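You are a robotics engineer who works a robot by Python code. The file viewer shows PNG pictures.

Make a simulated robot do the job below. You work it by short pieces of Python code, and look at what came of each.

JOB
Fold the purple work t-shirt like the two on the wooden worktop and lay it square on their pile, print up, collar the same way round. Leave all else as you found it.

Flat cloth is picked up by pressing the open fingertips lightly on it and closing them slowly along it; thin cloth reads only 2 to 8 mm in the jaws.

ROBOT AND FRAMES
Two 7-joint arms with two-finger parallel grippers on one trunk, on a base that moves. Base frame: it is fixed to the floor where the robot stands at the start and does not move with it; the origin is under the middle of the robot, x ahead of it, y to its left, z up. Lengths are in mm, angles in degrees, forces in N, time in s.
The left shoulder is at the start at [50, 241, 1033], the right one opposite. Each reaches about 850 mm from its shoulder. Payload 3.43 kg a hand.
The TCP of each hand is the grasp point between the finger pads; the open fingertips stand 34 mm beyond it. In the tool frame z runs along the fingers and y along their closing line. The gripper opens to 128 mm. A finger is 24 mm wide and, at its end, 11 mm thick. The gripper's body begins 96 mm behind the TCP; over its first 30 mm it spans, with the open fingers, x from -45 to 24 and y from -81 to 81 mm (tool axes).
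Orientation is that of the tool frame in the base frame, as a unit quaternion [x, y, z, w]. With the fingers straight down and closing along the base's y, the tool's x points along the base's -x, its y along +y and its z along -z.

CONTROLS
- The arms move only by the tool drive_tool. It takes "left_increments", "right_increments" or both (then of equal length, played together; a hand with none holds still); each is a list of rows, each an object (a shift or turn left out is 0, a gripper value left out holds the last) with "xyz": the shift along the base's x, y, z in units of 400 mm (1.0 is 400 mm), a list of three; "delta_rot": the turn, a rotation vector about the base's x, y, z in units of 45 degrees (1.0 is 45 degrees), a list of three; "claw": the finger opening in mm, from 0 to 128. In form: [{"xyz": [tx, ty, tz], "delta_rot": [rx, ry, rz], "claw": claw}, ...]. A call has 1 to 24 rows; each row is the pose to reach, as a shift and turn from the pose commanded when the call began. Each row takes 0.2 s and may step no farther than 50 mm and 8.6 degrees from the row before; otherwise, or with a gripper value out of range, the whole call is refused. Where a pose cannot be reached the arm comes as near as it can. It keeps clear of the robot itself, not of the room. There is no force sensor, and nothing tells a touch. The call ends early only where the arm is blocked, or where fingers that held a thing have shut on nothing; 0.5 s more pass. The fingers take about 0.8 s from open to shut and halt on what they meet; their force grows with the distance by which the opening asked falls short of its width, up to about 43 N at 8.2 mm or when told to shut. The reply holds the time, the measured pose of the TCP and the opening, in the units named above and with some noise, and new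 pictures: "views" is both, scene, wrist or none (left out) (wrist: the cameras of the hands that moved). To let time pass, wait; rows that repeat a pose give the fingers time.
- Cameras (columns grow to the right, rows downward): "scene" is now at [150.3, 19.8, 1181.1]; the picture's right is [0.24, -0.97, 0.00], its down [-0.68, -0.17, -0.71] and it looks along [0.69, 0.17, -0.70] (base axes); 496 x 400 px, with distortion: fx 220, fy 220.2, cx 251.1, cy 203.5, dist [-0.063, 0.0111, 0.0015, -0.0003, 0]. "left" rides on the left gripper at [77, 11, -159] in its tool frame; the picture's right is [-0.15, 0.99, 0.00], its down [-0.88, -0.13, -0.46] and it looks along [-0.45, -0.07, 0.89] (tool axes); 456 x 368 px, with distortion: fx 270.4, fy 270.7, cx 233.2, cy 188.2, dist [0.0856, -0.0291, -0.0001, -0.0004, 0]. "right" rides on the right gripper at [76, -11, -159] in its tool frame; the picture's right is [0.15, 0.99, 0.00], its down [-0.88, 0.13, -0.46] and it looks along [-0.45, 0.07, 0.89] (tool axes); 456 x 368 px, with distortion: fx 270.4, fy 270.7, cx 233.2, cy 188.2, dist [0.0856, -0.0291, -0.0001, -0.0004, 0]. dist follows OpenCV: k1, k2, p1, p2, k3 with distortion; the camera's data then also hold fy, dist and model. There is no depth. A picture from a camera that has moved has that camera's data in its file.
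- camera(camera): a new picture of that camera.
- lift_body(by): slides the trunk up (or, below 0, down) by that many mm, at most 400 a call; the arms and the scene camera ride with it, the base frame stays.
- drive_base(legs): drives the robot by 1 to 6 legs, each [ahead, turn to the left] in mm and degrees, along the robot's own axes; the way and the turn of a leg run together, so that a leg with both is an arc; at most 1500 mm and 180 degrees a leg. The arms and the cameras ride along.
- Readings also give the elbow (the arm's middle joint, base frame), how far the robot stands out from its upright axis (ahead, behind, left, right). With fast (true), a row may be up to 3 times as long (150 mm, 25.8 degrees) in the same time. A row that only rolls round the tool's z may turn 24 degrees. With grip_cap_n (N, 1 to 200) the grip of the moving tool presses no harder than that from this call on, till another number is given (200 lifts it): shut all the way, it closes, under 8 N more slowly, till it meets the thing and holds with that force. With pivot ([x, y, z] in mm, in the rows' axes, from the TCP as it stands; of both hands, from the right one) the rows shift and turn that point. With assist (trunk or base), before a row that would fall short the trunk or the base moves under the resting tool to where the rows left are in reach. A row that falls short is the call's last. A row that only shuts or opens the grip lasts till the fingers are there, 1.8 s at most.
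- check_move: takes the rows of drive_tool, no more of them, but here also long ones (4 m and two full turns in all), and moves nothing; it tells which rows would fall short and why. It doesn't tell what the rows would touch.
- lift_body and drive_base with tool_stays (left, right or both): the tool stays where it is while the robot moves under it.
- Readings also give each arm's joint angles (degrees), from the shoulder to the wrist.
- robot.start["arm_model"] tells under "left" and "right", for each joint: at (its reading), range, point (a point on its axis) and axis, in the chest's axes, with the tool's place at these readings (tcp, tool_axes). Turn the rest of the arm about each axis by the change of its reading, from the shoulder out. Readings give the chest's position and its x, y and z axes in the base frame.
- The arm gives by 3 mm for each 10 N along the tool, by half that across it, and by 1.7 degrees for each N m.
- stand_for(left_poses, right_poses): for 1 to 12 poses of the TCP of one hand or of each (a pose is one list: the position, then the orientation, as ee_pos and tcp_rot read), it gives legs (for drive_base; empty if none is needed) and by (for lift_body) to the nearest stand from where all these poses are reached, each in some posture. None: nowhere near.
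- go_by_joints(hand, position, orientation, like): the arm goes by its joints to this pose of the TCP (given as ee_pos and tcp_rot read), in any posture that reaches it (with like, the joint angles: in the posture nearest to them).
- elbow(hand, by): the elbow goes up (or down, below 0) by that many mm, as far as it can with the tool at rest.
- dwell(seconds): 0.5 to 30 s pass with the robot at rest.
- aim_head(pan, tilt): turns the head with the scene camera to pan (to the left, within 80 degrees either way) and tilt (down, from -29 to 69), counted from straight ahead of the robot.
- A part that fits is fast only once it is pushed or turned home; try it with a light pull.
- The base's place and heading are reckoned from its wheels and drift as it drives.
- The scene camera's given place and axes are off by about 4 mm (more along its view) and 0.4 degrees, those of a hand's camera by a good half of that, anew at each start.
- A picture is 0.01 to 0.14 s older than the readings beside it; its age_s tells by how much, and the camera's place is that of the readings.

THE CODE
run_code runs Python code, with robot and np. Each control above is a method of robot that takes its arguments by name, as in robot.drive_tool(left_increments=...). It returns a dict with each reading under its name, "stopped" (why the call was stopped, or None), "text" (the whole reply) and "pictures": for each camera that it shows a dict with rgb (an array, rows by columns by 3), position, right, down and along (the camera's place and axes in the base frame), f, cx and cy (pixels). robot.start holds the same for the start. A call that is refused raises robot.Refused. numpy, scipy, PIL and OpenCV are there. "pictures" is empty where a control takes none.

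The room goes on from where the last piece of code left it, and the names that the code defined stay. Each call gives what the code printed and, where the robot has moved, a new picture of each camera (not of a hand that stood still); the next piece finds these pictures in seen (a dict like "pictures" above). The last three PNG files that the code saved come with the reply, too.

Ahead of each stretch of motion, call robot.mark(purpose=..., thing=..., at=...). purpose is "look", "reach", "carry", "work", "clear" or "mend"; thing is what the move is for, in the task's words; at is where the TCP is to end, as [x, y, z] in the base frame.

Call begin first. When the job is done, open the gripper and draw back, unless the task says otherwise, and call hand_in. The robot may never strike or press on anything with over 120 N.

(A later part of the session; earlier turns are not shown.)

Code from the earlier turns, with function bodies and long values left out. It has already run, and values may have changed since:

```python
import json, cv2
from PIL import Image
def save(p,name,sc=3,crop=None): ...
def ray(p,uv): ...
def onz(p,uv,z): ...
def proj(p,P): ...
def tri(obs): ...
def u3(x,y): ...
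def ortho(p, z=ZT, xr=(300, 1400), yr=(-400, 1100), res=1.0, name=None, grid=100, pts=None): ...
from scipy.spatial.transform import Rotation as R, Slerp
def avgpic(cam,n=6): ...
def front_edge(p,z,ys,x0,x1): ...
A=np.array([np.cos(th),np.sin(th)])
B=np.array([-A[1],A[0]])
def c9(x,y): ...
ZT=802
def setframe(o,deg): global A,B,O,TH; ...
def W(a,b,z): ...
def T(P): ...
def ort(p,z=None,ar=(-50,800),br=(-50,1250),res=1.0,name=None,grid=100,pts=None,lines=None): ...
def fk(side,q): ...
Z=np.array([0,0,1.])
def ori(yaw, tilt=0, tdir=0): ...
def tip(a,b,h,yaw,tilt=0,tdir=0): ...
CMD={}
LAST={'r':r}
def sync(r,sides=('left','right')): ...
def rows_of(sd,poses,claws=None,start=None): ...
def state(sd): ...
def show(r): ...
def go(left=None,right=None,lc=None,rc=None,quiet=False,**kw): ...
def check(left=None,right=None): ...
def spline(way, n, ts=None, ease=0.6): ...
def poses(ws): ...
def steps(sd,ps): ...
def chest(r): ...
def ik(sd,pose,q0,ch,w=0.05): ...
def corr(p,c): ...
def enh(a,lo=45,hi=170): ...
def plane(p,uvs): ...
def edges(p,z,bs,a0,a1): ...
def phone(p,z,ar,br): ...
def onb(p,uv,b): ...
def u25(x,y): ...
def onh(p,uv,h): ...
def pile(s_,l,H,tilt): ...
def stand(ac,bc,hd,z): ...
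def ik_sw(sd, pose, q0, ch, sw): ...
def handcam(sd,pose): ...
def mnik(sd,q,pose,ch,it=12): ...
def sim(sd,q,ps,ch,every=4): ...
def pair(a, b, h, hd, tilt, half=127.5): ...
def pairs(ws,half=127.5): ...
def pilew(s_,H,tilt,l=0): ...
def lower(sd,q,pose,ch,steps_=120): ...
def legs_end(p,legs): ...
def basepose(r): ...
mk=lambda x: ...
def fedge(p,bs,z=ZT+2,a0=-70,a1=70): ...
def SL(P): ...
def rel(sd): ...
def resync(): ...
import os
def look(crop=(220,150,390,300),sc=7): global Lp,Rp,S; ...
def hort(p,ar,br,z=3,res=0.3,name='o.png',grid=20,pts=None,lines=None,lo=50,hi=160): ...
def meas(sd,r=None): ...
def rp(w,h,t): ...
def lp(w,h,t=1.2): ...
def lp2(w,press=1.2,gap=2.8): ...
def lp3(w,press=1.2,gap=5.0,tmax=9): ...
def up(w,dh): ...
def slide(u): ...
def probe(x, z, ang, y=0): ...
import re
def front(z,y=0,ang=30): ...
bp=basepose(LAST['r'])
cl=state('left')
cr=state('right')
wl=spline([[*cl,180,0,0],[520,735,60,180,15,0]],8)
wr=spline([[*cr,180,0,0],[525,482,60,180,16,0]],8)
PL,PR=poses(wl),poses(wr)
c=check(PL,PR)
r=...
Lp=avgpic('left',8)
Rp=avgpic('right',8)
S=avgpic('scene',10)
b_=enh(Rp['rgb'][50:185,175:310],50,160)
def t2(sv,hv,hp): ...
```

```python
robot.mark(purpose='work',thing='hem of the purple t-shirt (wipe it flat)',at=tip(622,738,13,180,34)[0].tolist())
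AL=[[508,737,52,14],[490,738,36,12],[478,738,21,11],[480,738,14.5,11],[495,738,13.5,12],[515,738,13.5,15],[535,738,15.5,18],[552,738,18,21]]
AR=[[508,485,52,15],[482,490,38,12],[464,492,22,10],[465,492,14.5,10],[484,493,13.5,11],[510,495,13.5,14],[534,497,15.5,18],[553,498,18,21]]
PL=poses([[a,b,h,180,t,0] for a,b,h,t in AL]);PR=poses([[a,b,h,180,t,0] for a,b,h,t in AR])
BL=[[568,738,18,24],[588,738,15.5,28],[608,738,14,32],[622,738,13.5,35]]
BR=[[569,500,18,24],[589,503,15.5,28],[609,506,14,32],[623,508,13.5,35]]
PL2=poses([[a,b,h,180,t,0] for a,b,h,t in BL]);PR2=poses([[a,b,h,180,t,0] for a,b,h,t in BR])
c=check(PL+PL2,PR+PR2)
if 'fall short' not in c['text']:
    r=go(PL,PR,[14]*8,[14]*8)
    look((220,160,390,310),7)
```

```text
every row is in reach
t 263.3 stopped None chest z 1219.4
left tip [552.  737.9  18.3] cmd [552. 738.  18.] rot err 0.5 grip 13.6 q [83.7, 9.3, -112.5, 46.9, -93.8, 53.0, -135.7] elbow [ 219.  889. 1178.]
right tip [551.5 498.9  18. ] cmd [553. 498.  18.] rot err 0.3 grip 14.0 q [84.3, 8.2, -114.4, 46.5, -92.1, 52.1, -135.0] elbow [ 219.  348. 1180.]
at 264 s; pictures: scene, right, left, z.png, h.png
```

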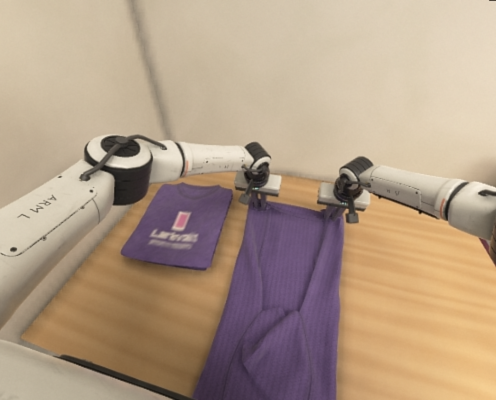

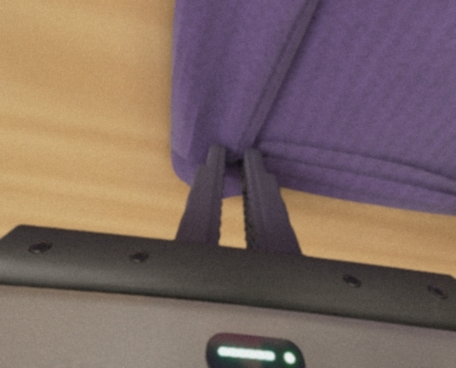

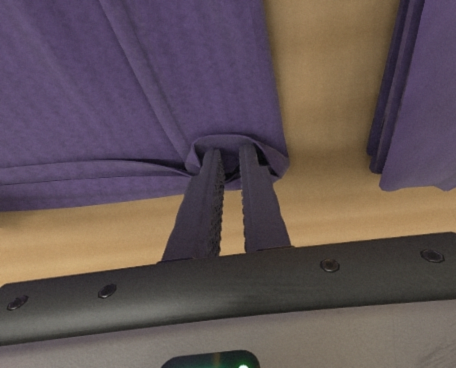

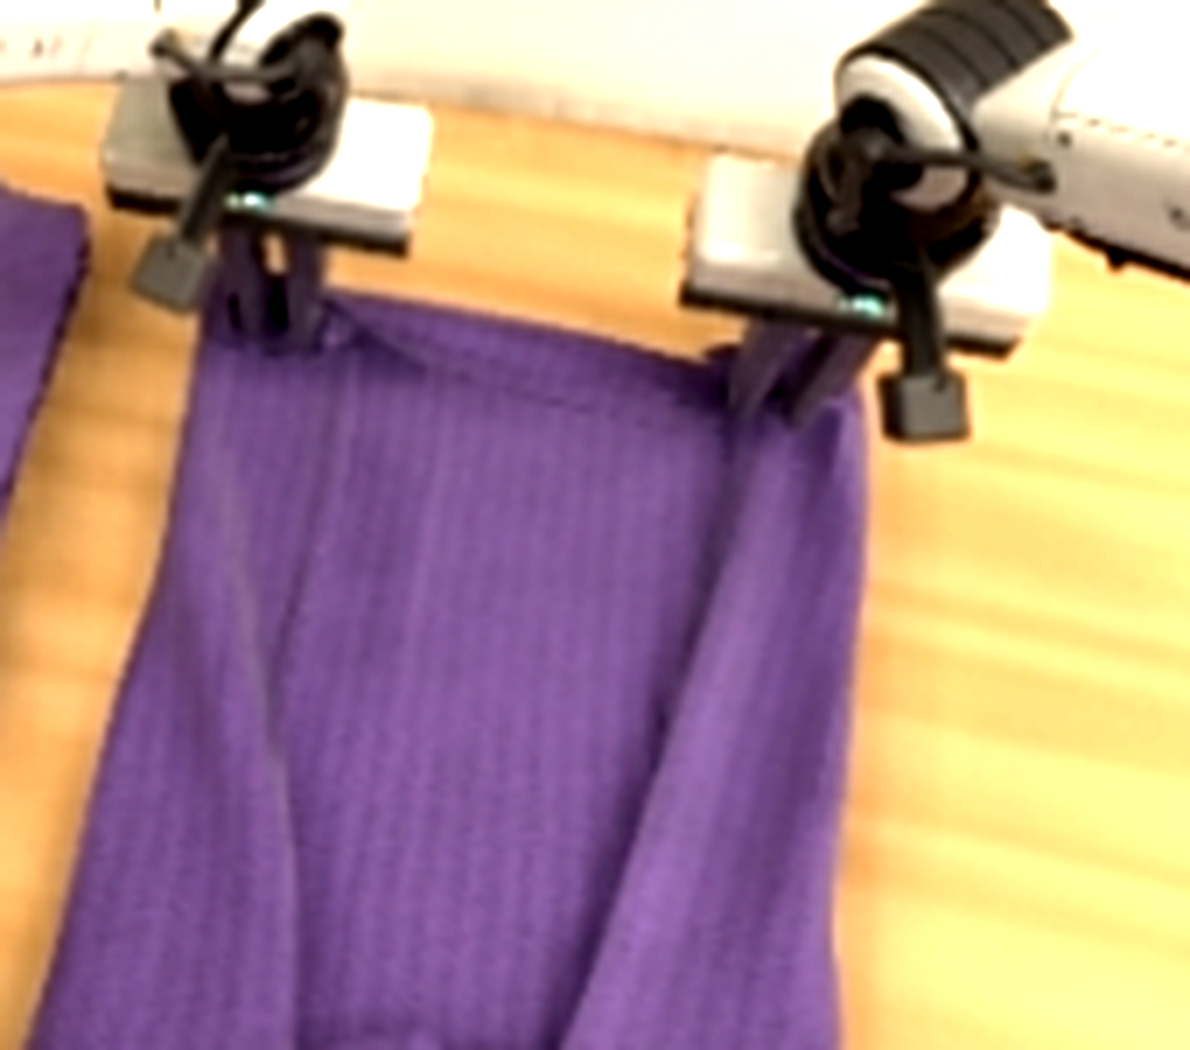

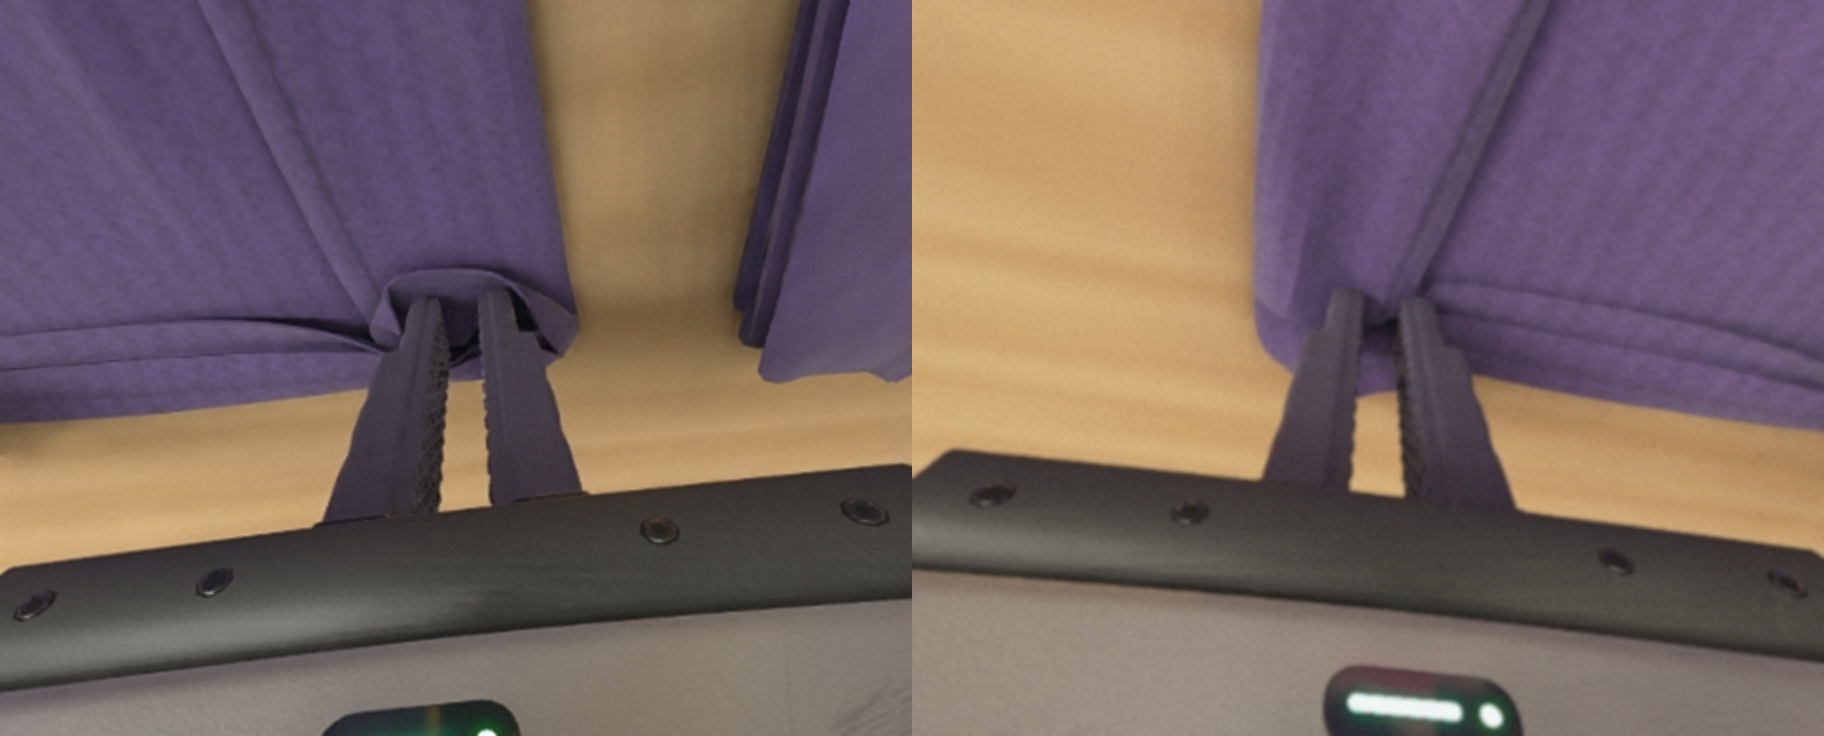

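```python
BL=[[568,738,16,24],[588,738,14,28],[608,738,13,32],[624,738,12.5,35],[634,738,15,37],[632,738,34,36],[615,738,58,32]]
BR=[[569,500,17,24],[589,503,14.5,28],[609,506,13,32],[625,508,12.5,35],[635,509,15,37],[633,509,34,36],[616,505,58,32]]
PL2=poses([[a,b,h,180,t,0] for a,b,h,t in BL]);PR2=poses([[a,b,h,180,t,0] for a,b,h,t in BR])
c=check(PL2,PR2)
if 'fall short' not in c['text']:
    r=go(PL2,PR2,[14]*5+[44]*2,[14]*5+[44]*2)
    look((220,160,390,310),7)
    ort(S,z=ZT+4,ar=(0,700),br=(350,900),res=0.7,name='o2.png',grid=50);
```

```text
every row is in reach
t 268.0 stopped None chest z 1219.3
left tip [614.8 738.   57.9] cmd [615. 738.  58.] rot err 0.3 grip 44.4 q [84.7, 6.9, -112.8, 41.0, -99.2, 45.4, -134.2] elbow [ 221.  875. 1183.]
right tip [614.1 505.6  58.5] cmd [616. 505.  58.] rot err 0.2 grip 44.0 q [85.0, 4.5, -114.7, 39.1, -97.1, 45.3, -133.9] elbow [ 221.  368. 1184.]
at 268 s; pictures: scene, right, left, z.png, h.png, o2.png
```

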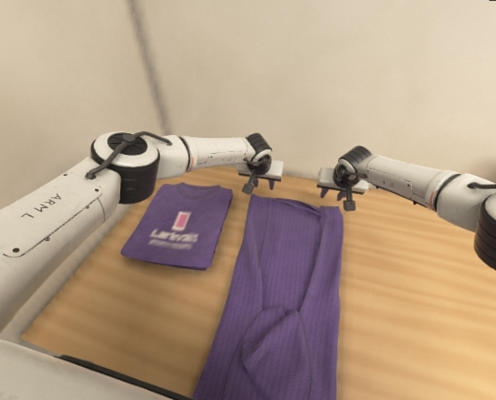

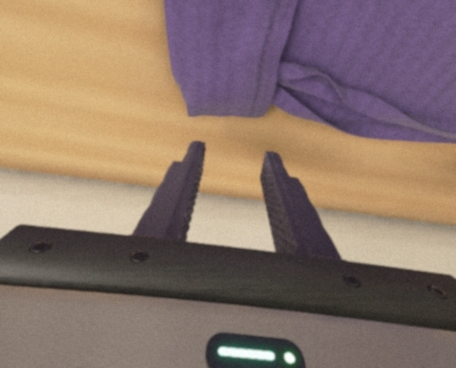

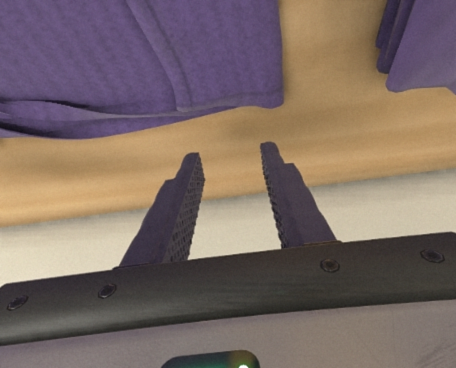

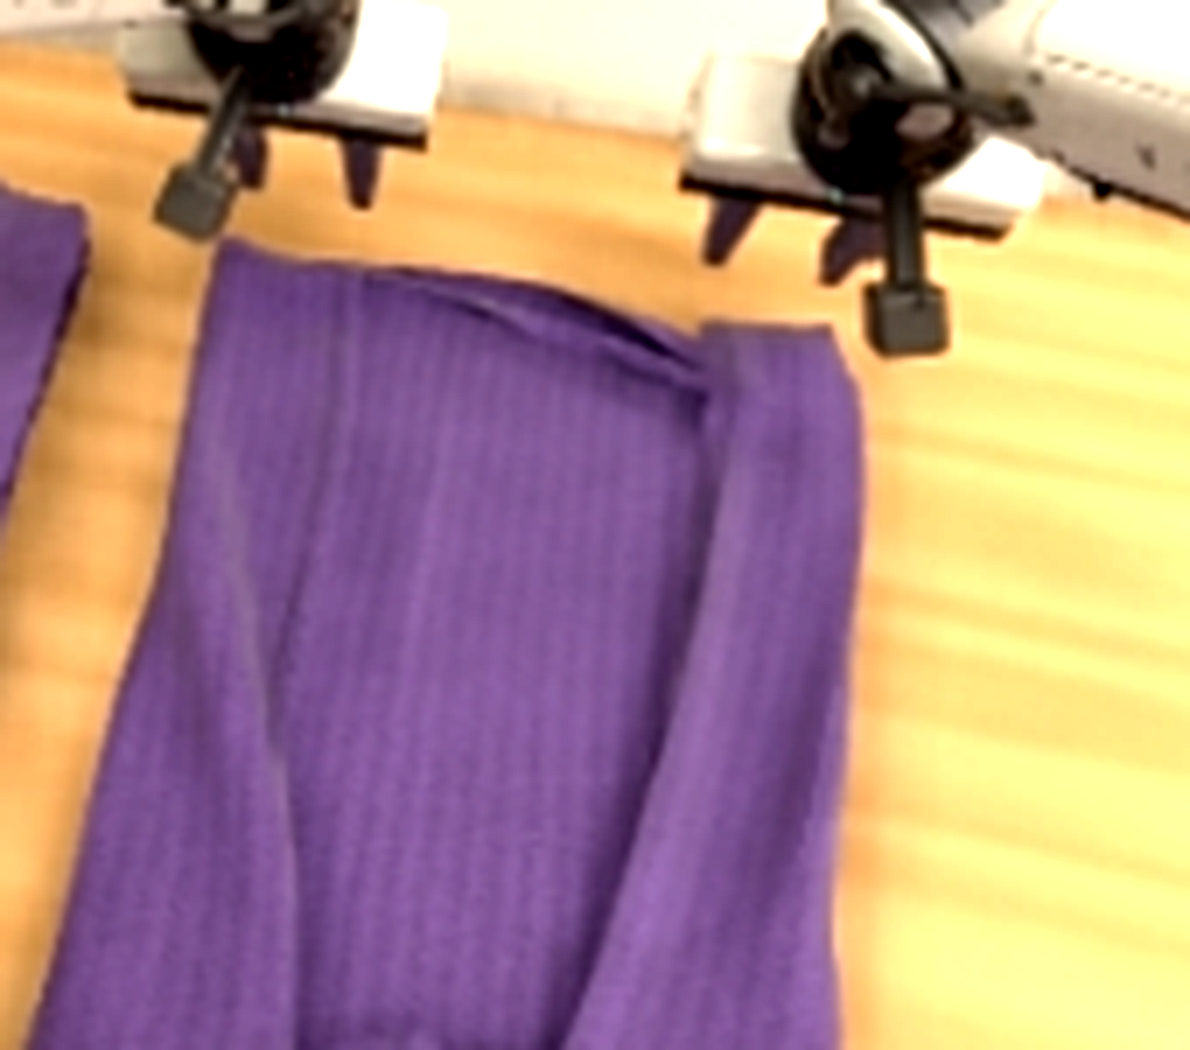

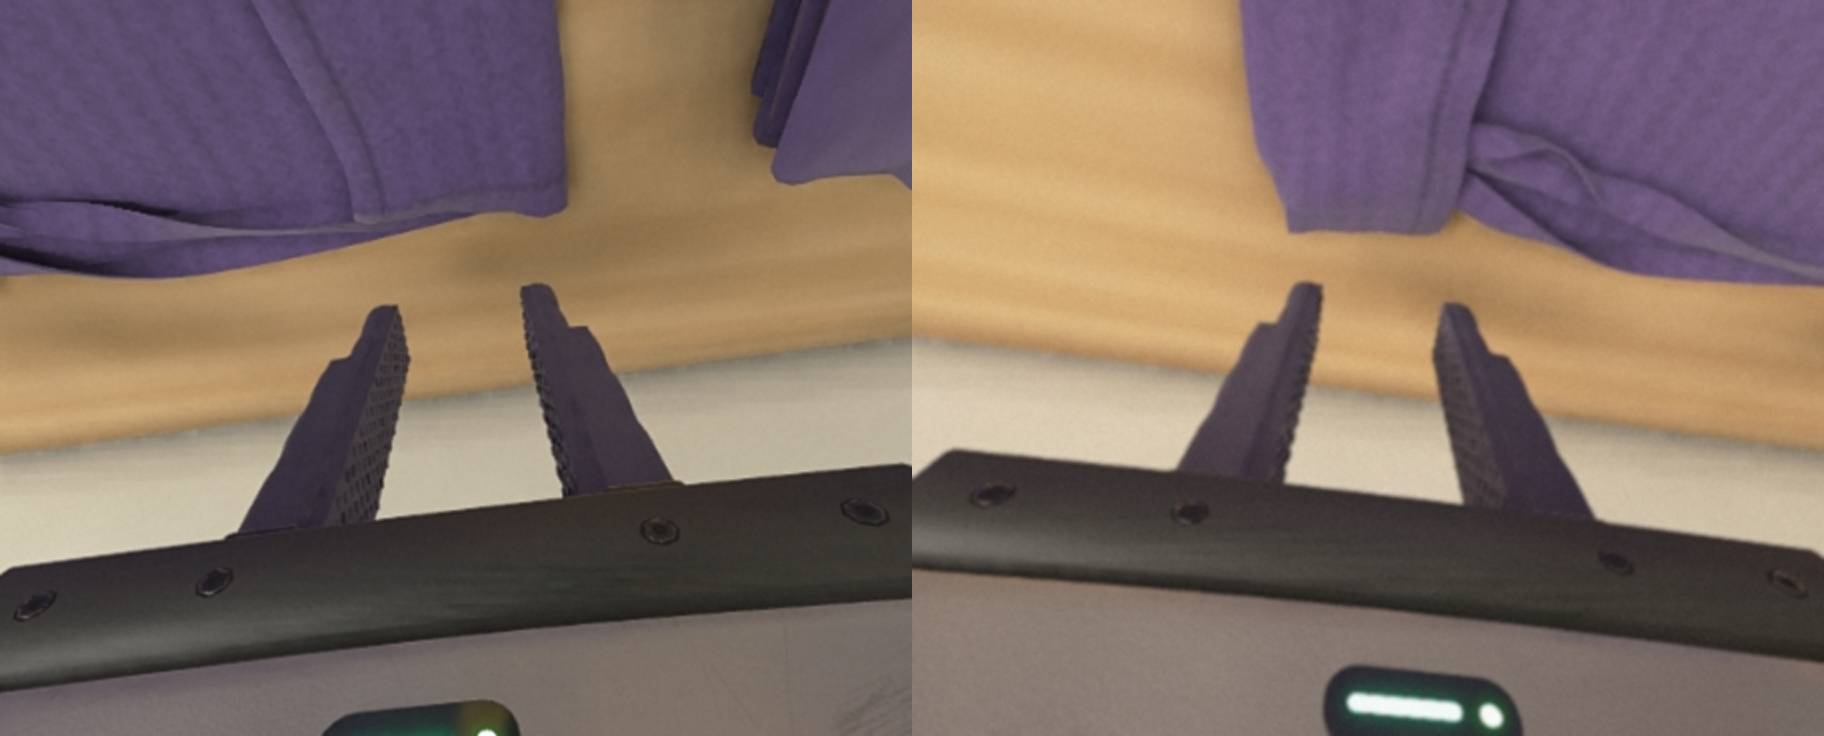

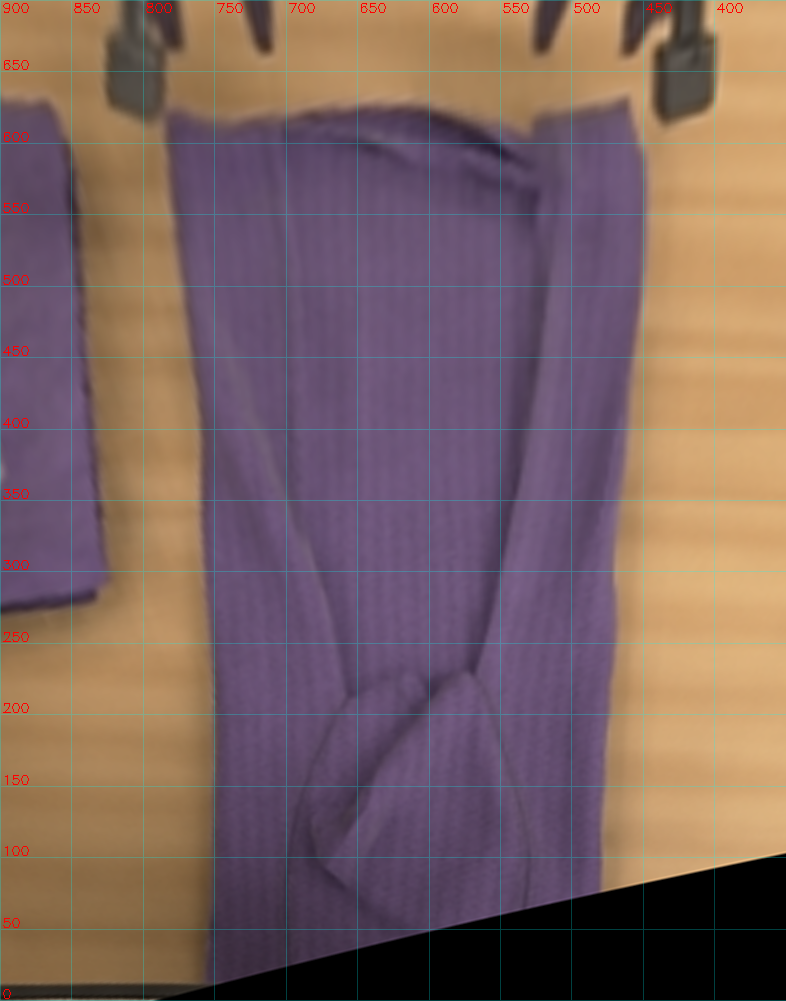

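```python
robot.mark(purpose='work',thing='hem of the purple t-shirt (wipe it flat)',at=tip(630,556,7,180,36)[0].tolist())
BR=[[598,520,56,29],[565,545,44,23],[540,560,24,19],[534,563,10,18],[541,563,6.6,19],[558,561,6.8,22],[578,559,7,26],[598,557,7.2,30],[618,555,7.3,34],[634,554,8,37],[636,553,24,37],[622,545,50,33]]
us=np.clip(np.arange(1,13)/4,0,1)
BL=[[615-20*u,738+24*u,58,32-4*u] for u in us]
PL2=poses([[a,b,h,180,t,0] for a,b,h,t in BL]);PR2=poses([[a,b,h,180,t,0] for a,b,h,t in BR])
print(steps('right',PR2));c=check(PL2,PR2)
if 'fall short' not in c['text']:
    r=go(PL2,PR2,None,[32]*11+[44])
    look((220,160,390,310),7)
    hort(Rp,(480,680),(420,660),res=0.22,z=8);
```

```text
(np.float64(40.27543870666426), np.float64(6.0))
right hand would fall short: row 10, 11 (row 10: the arm is stretched; short by 14.0 mm and 3.0 degrees; another posture of the arm reaches the last pose; with assist the robot looks for a place from which the rows are in reach)
at 268 s; pictures: scene
```

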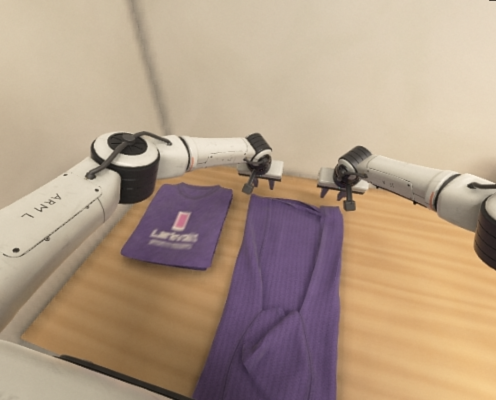

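```python
BR=[[598,520,56,30],[565,545,44,25],[540,560,24,22],[534,563,10,22],[541,563,6.8,23],[558,561,7,26],[578,559,7.2,30],[598,557,7.4,34],[617,555,7.6,39],[631,554,8.5,42],[633,553,24,42],[620,545,50,37]]
PR2=poses([[a,b,h,180,t,0] for a,b,h,t in BR])
print(steps('right',PR2));c=check(PL2,PR2)
if 'fall short' not in c['text']:
    r=go(PL2,PR2,None,[32]*11+[44])
    look((220,160,390,310),7)
    hort(Rp,(480,680),(420,660),res=0.22,z=8);
```

```text
(np.float64(40.74656810854402), np.float64(5.0))
every row is in reach
t 271.1 stopped None chest z 1219.9
left tip [595.  761.7  58.3] cmd [595. 762.  58.] rot err 0.3 grip 44.4 q [86.2, 12.1, -112.1, 47.0, -96.9, 48.5, -136.0] elbow [ 219.  903. 1192.]
right tip [618.4 544.6  49.9] cmd [620. 545.  50.] rot err 0.2 grip 44.0 q [84.0, -0.8, -120.0, 37.9, -102.0, 40.7, -123.7] elbow [ 219.  396. 1177.]
at 271 s; pictures: scene, right, left, z.png, h.png, o.png
```

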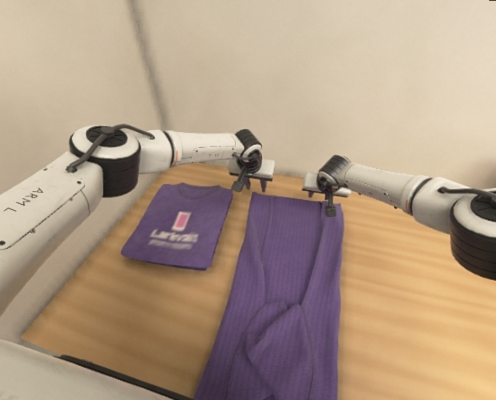

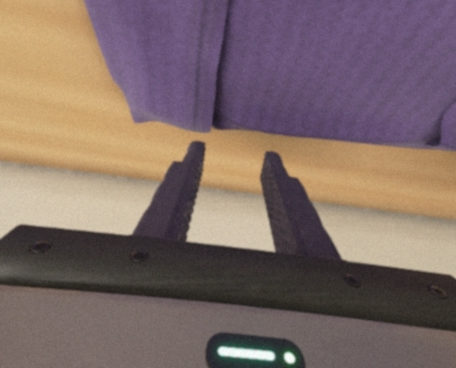

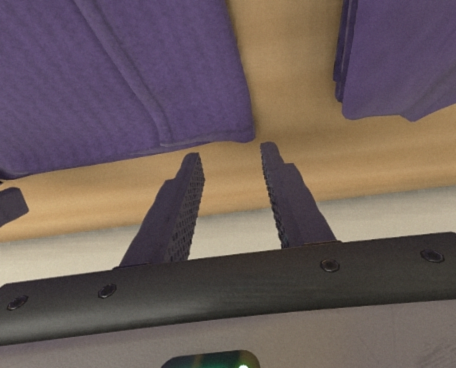

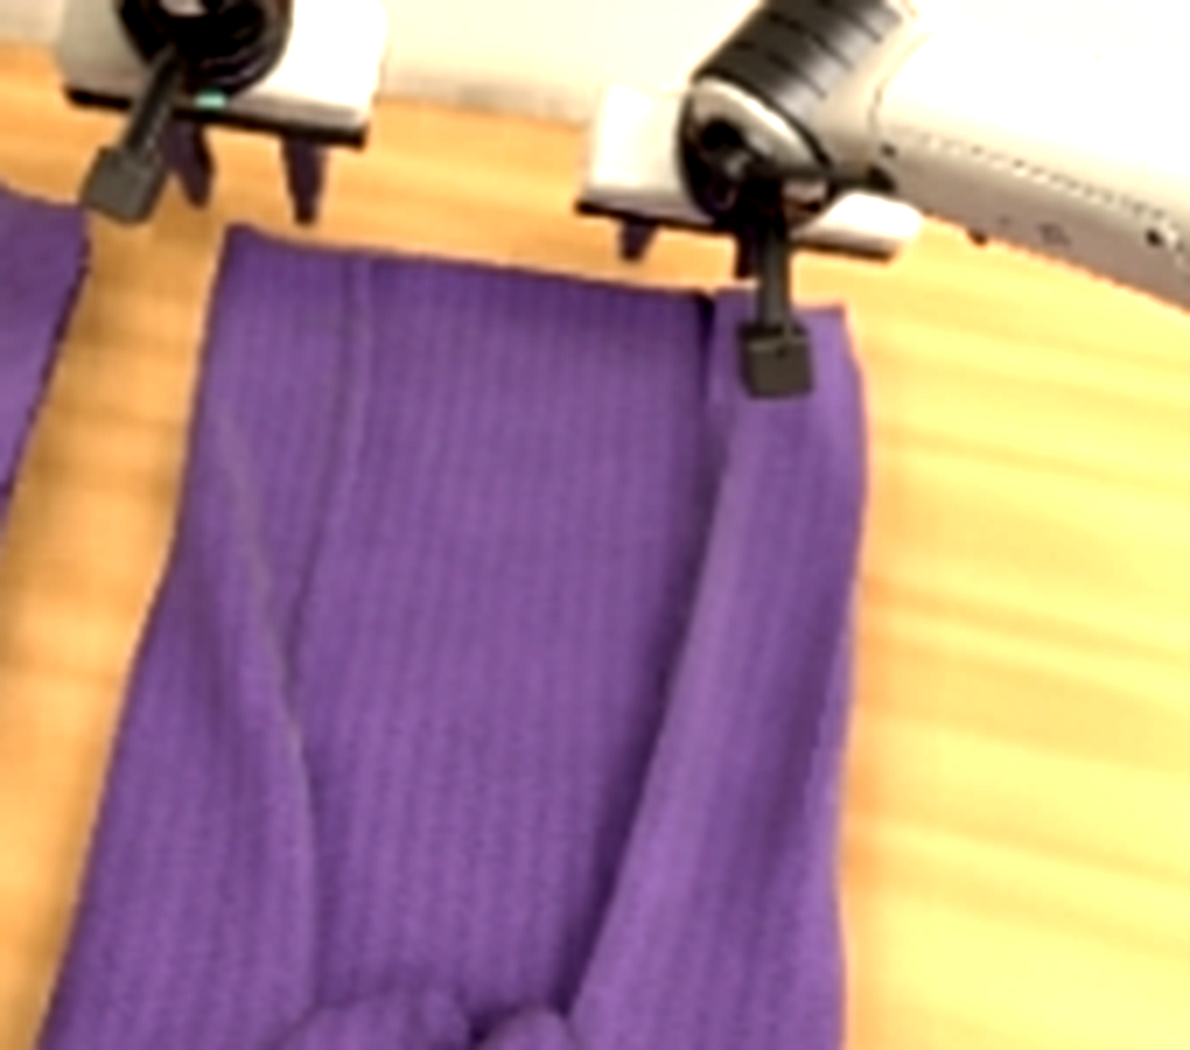

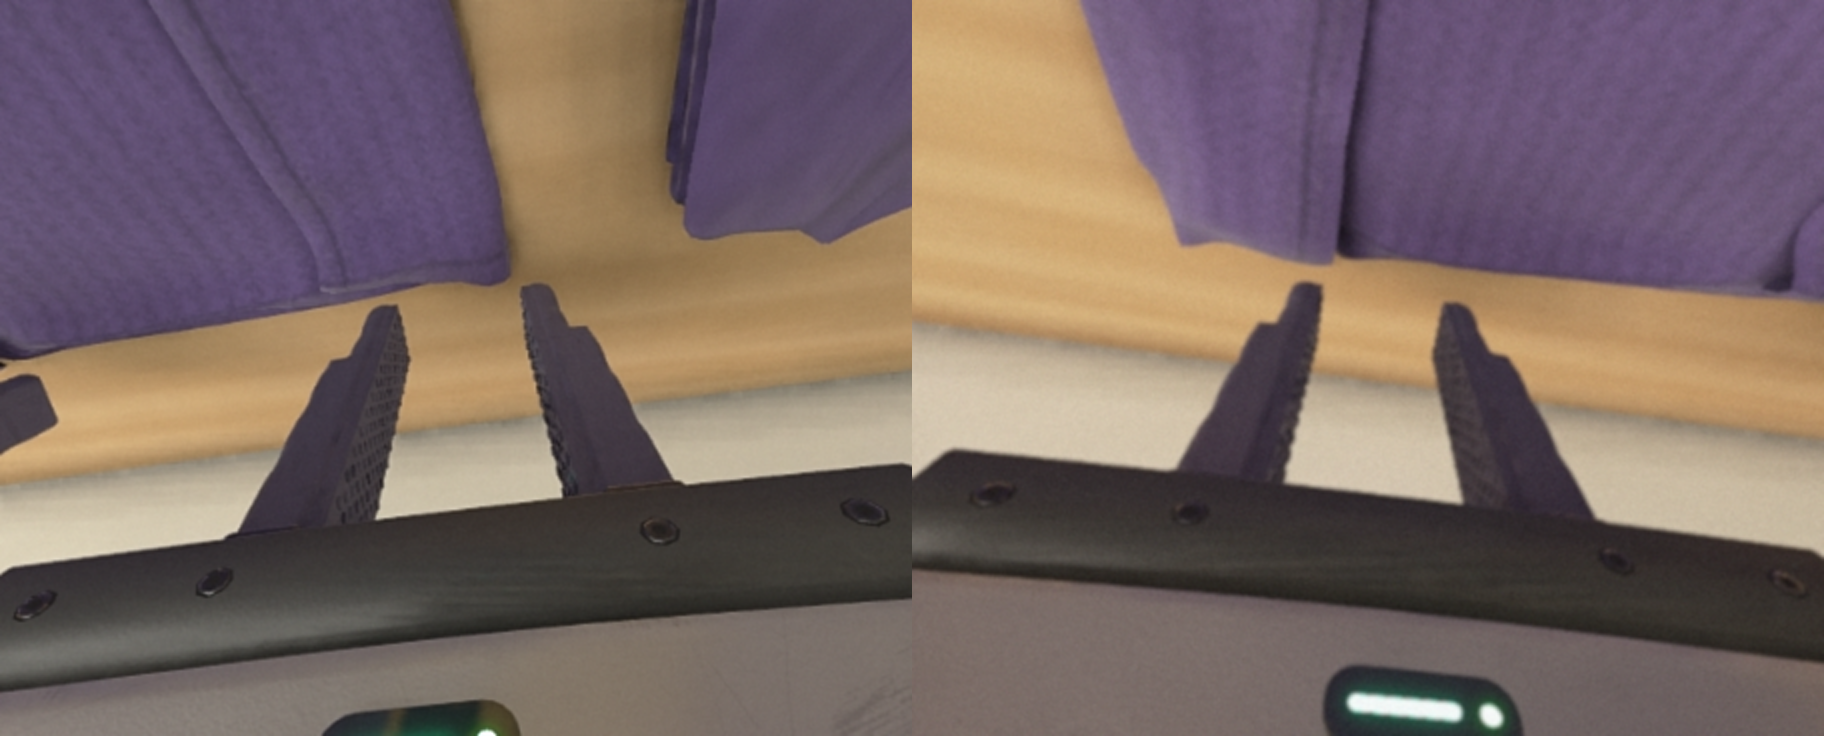

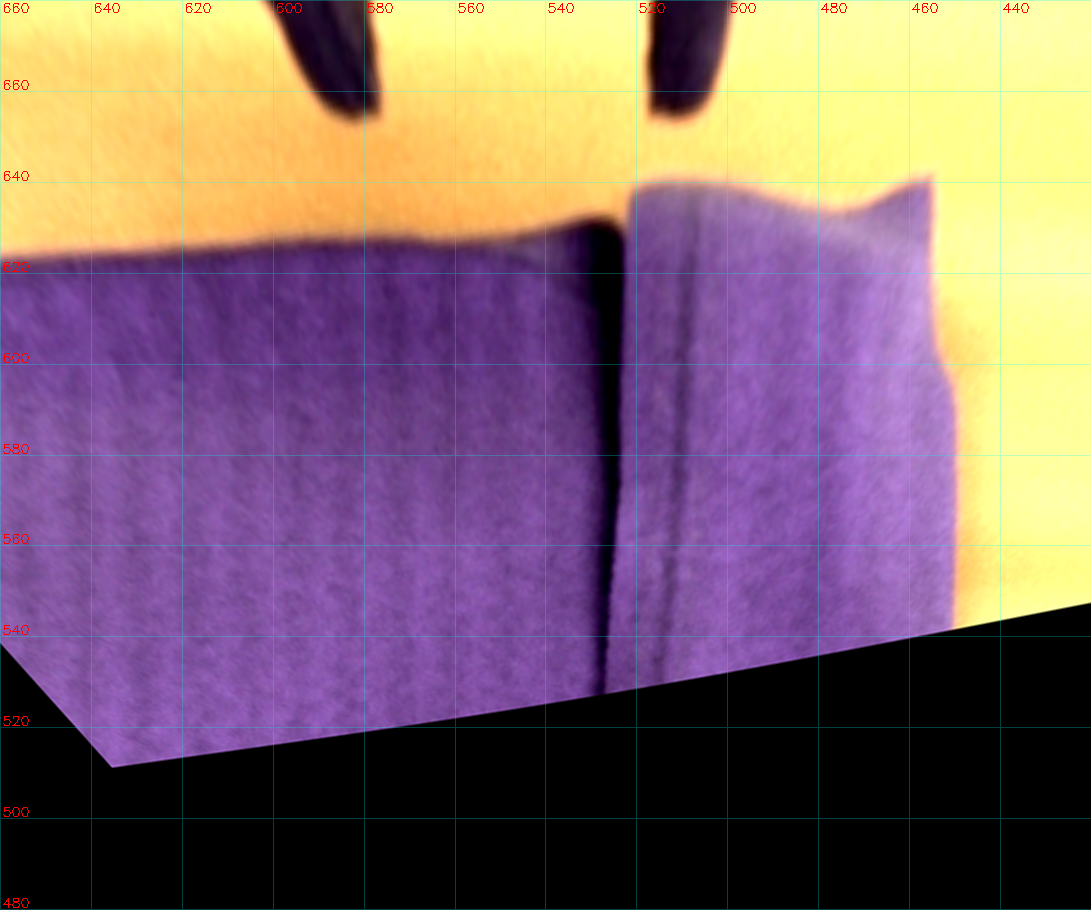

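```python
def hv(deg): return np.cos(np.radians(deg))*A+np.sin(np.radians(deg))*B
def catch(H,sdir,w,yaw,pitch,pdir,hl,hs,dz,press=0,rmax=9,lift=0):
    # H: inner face of the holding finger; sdir: heading to the sweeping finger; hl, hs: heights of their lowest points
    rho=np.clip(np.degrees(np.arcsin((hs-hl)/(w+9))),-rmax,rmax);sr=np.sin(np.radians(rho))
    o=R.from_rotvec(np.cross(hv(sdir),Z)*np.radians(rho))*ori(yaw,pitch,pdir)
    c_=np.array(H)+np.array([np.cos(np.radians(sdir)),np.sin(np.radians(sdir))])*w/2
    h=hs-(w/2 if rho>=0 else w/2+9)*sr+dz-(press if abs(rho)<rmax else 0)+lift
    return (W(c_[0],c_[1],ZT+h)-34*o.apply([0,0,1]),o)
def lerp(p,q,u):
    return (p[0]+(q[0]-p[0])*u,R.from_rotvec((q[1]*p[1].inv()).as_rotvec()*u)*p[1])
def cr_(w,press=1.5,lift=0,dz=3.0): return catch((598,497),90,w,180,30,0,2.0,6.8,dz,press,lift=lift)
robot.mark(purpose='reach',thing='right flap of the purple t-shirt at the hem',at=cr_(40)[0].tolist())
top=cr_(40,lift=24)
PR=[lerp(CMD['right'],top,.45),lerp(CMD['right'],top,.85),cr_(40,lift=15),cr_(40,lift=5),cr_(40)]
print(steps('right',PR));c=check(None,PR+[cr_(20),cr_(4),tip(602,557,20,180,36,0)])
if 'fall short' not in c['text']:
    r=go(None,PR,None,[40]*5)
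    look(None)
```

```text
(np.float64(18.02303736538021), np.float64(4.039079581730047))
every row is in reach
t 272.4 stopped None chest z 1220.0
left tip [594.5 761.8  59.2] cmd [595. 762.  58.] rot err 0.3 grip 44.4 q [86.2, 12.1, -112.1, 47.0, -97.0, 48.4, -136.0] elbow [ 219.  903. 1192.]
right tip [596.8 516.7  10.2] cmd [598.  517.    6.3] rot err 0.3 grip 40.0 q [80.1, 5.2, -114.5, 38.2, -93.7, 39.5, -135.2] elbow [ 216.  364. 1158.]
at 273 s; pictures: scene, right, h.png
```

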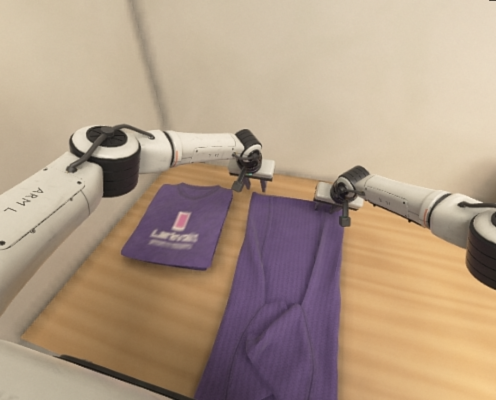

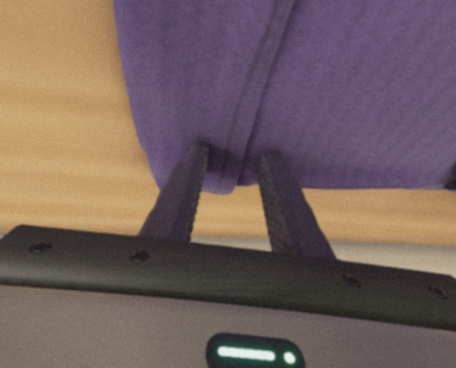

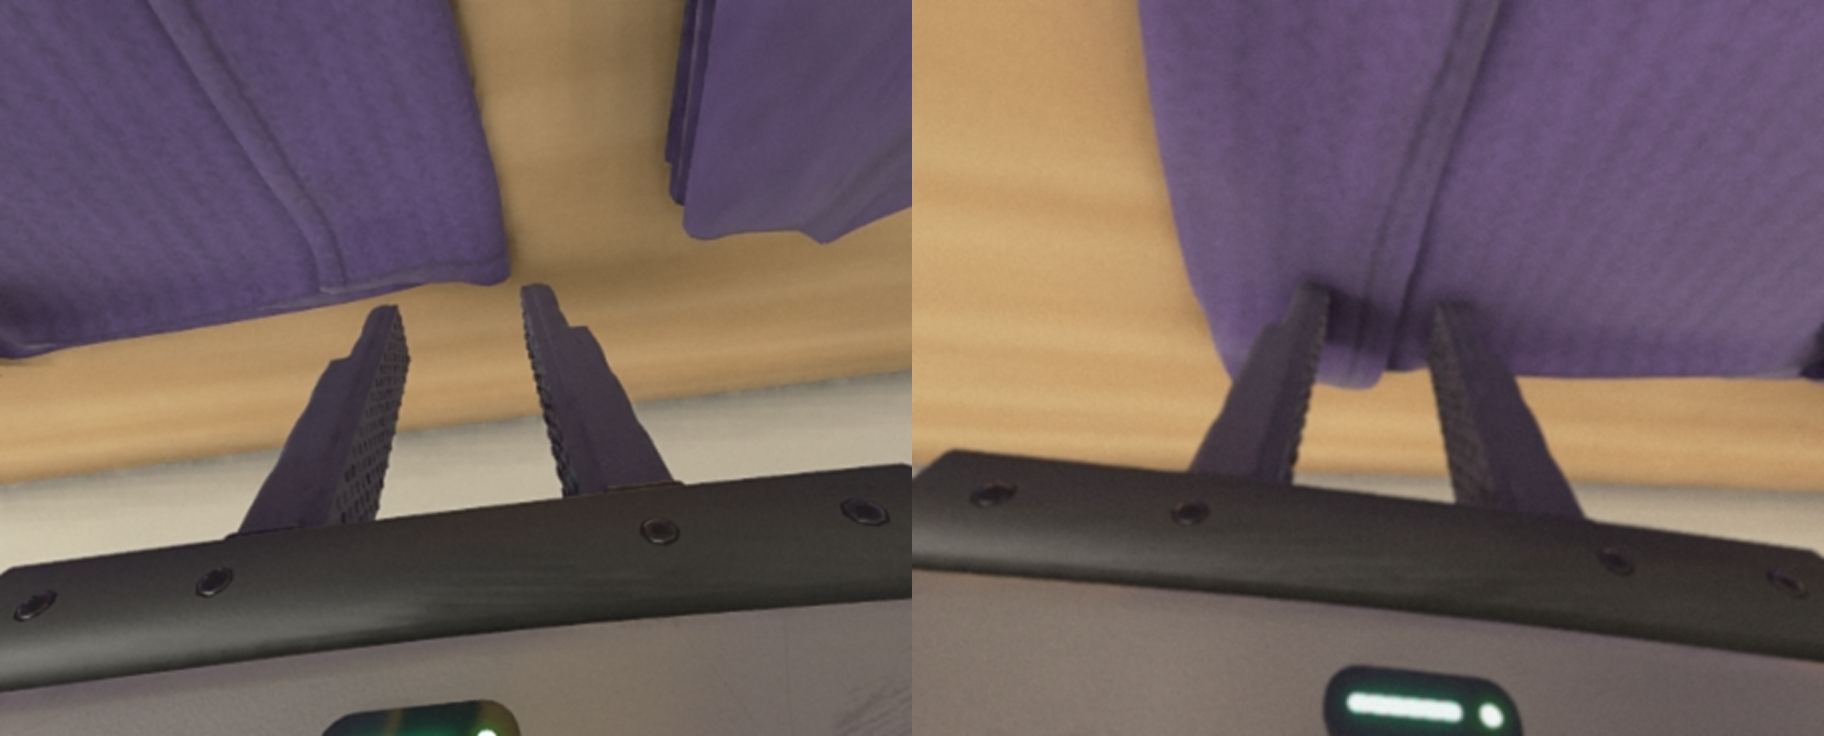

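```python
def cr_(w,press=1.2,lift=0,dz=5.2): return catch((598,497),90,w,180,30,0,2.0,6.6,dz,press,lift=lift)
ws=[40,36,31,26,21,16,11,5,0,0];wa=[40,40,36,31,26,21,16,11,5,3]
r=go(None,[cr_(w,lift=0.8*(w<17)) for w in wa],None,ws)
look(None)
```

```text
t 278.2 stopped None chest z 1219.9
left tip [595.1 761.8  58.5] cmd [595. 762.  58.] rot err 0.3 grip 44.4 q [86.2, 12.1, -112.1, 47.0, -96.9, 48.5, -136.0] elbow [ 219.  903. 1192.]
right tip [596.1 498.4  12.7] cmd [598.  498.5  12.4] rot err 0.1 grip 2.0 q [80.5, 10.7, -112.7, 42.8, -92.0, 37.3, -137.1] elbow [ 215.  334. 1161.]
at 278 s; pictures: scene, right, h.png
```

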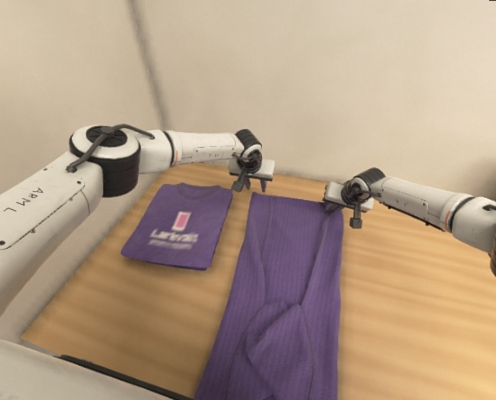

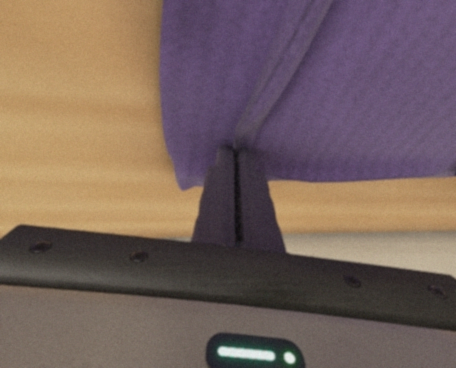

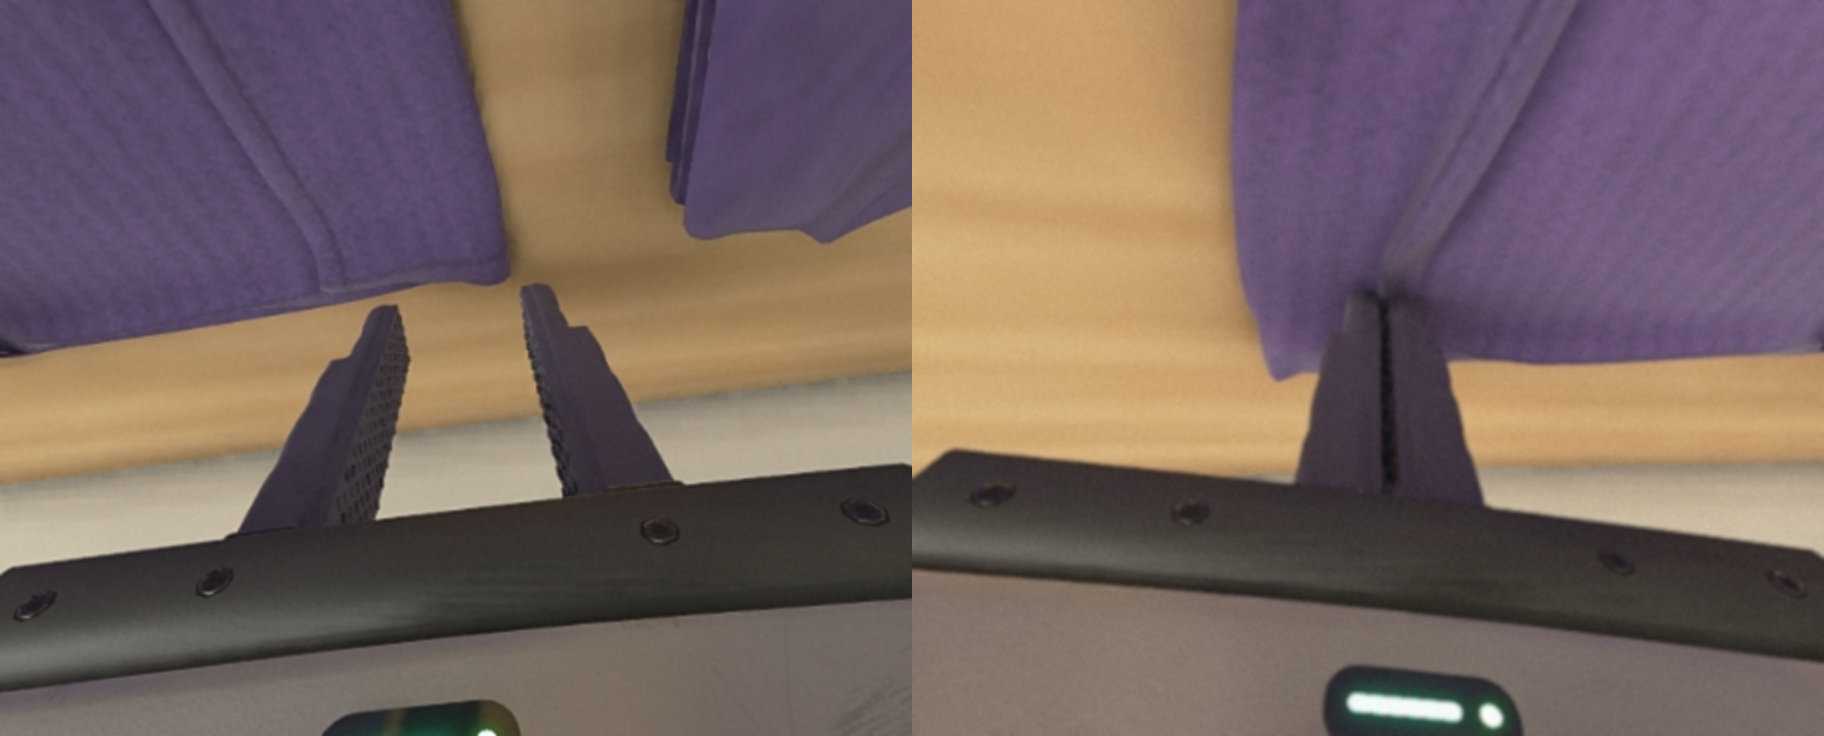

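```python
robot.mark(purpose='work',thing='right side of the purple t-shirt at the hem',at=tip(600,560,14,180,34)[0].tolist())
def rr(a,b,h,pitch,rho): 
    o=R.from_rotvec(np.cross(hv(90),Z)*np.radians(rho))*ori(180,pitch,0)
    return (W(a,b,ZT+h)-34*o.apply([0,0,1]),o)
PR=[rr(598,499,20,30,9),rr(598,506,31,30,9),rr(599,520,37,31,9),rr(599,536,35,32,9),rr(600,548,28,33,9)]
c=check(None,PR)
r=go(None,PR)
look((220,160,390,310),7)
ort(S,z=ZT+4,ar=(0,700),br=(350,900),res=0.7,name='o2.png',grid=50);
```

```text
every row is in reach
t 279.6 stopped None chest z 1219.9
left tip [595.1 761.8  58.4] cmd [595. 762.  58.] rot err 0.3 grip 44.4 q [86.2, 12.0, -112.1, 47.0, -96.9, 48.5, -136.0] elbow [ 219.  903. 1192.]
right tip [598.6 548.   28.6] cmd [600. 548.  28.] rot err 0.2 grip 2.0 q [82.2, 5.6, -115.1, 43.6, -97.7, 36.9, -126.5] elbow [ 218.  362. 1169.]
at 280 s; pictures: scene, right, z.png, h.png, o2.png
```

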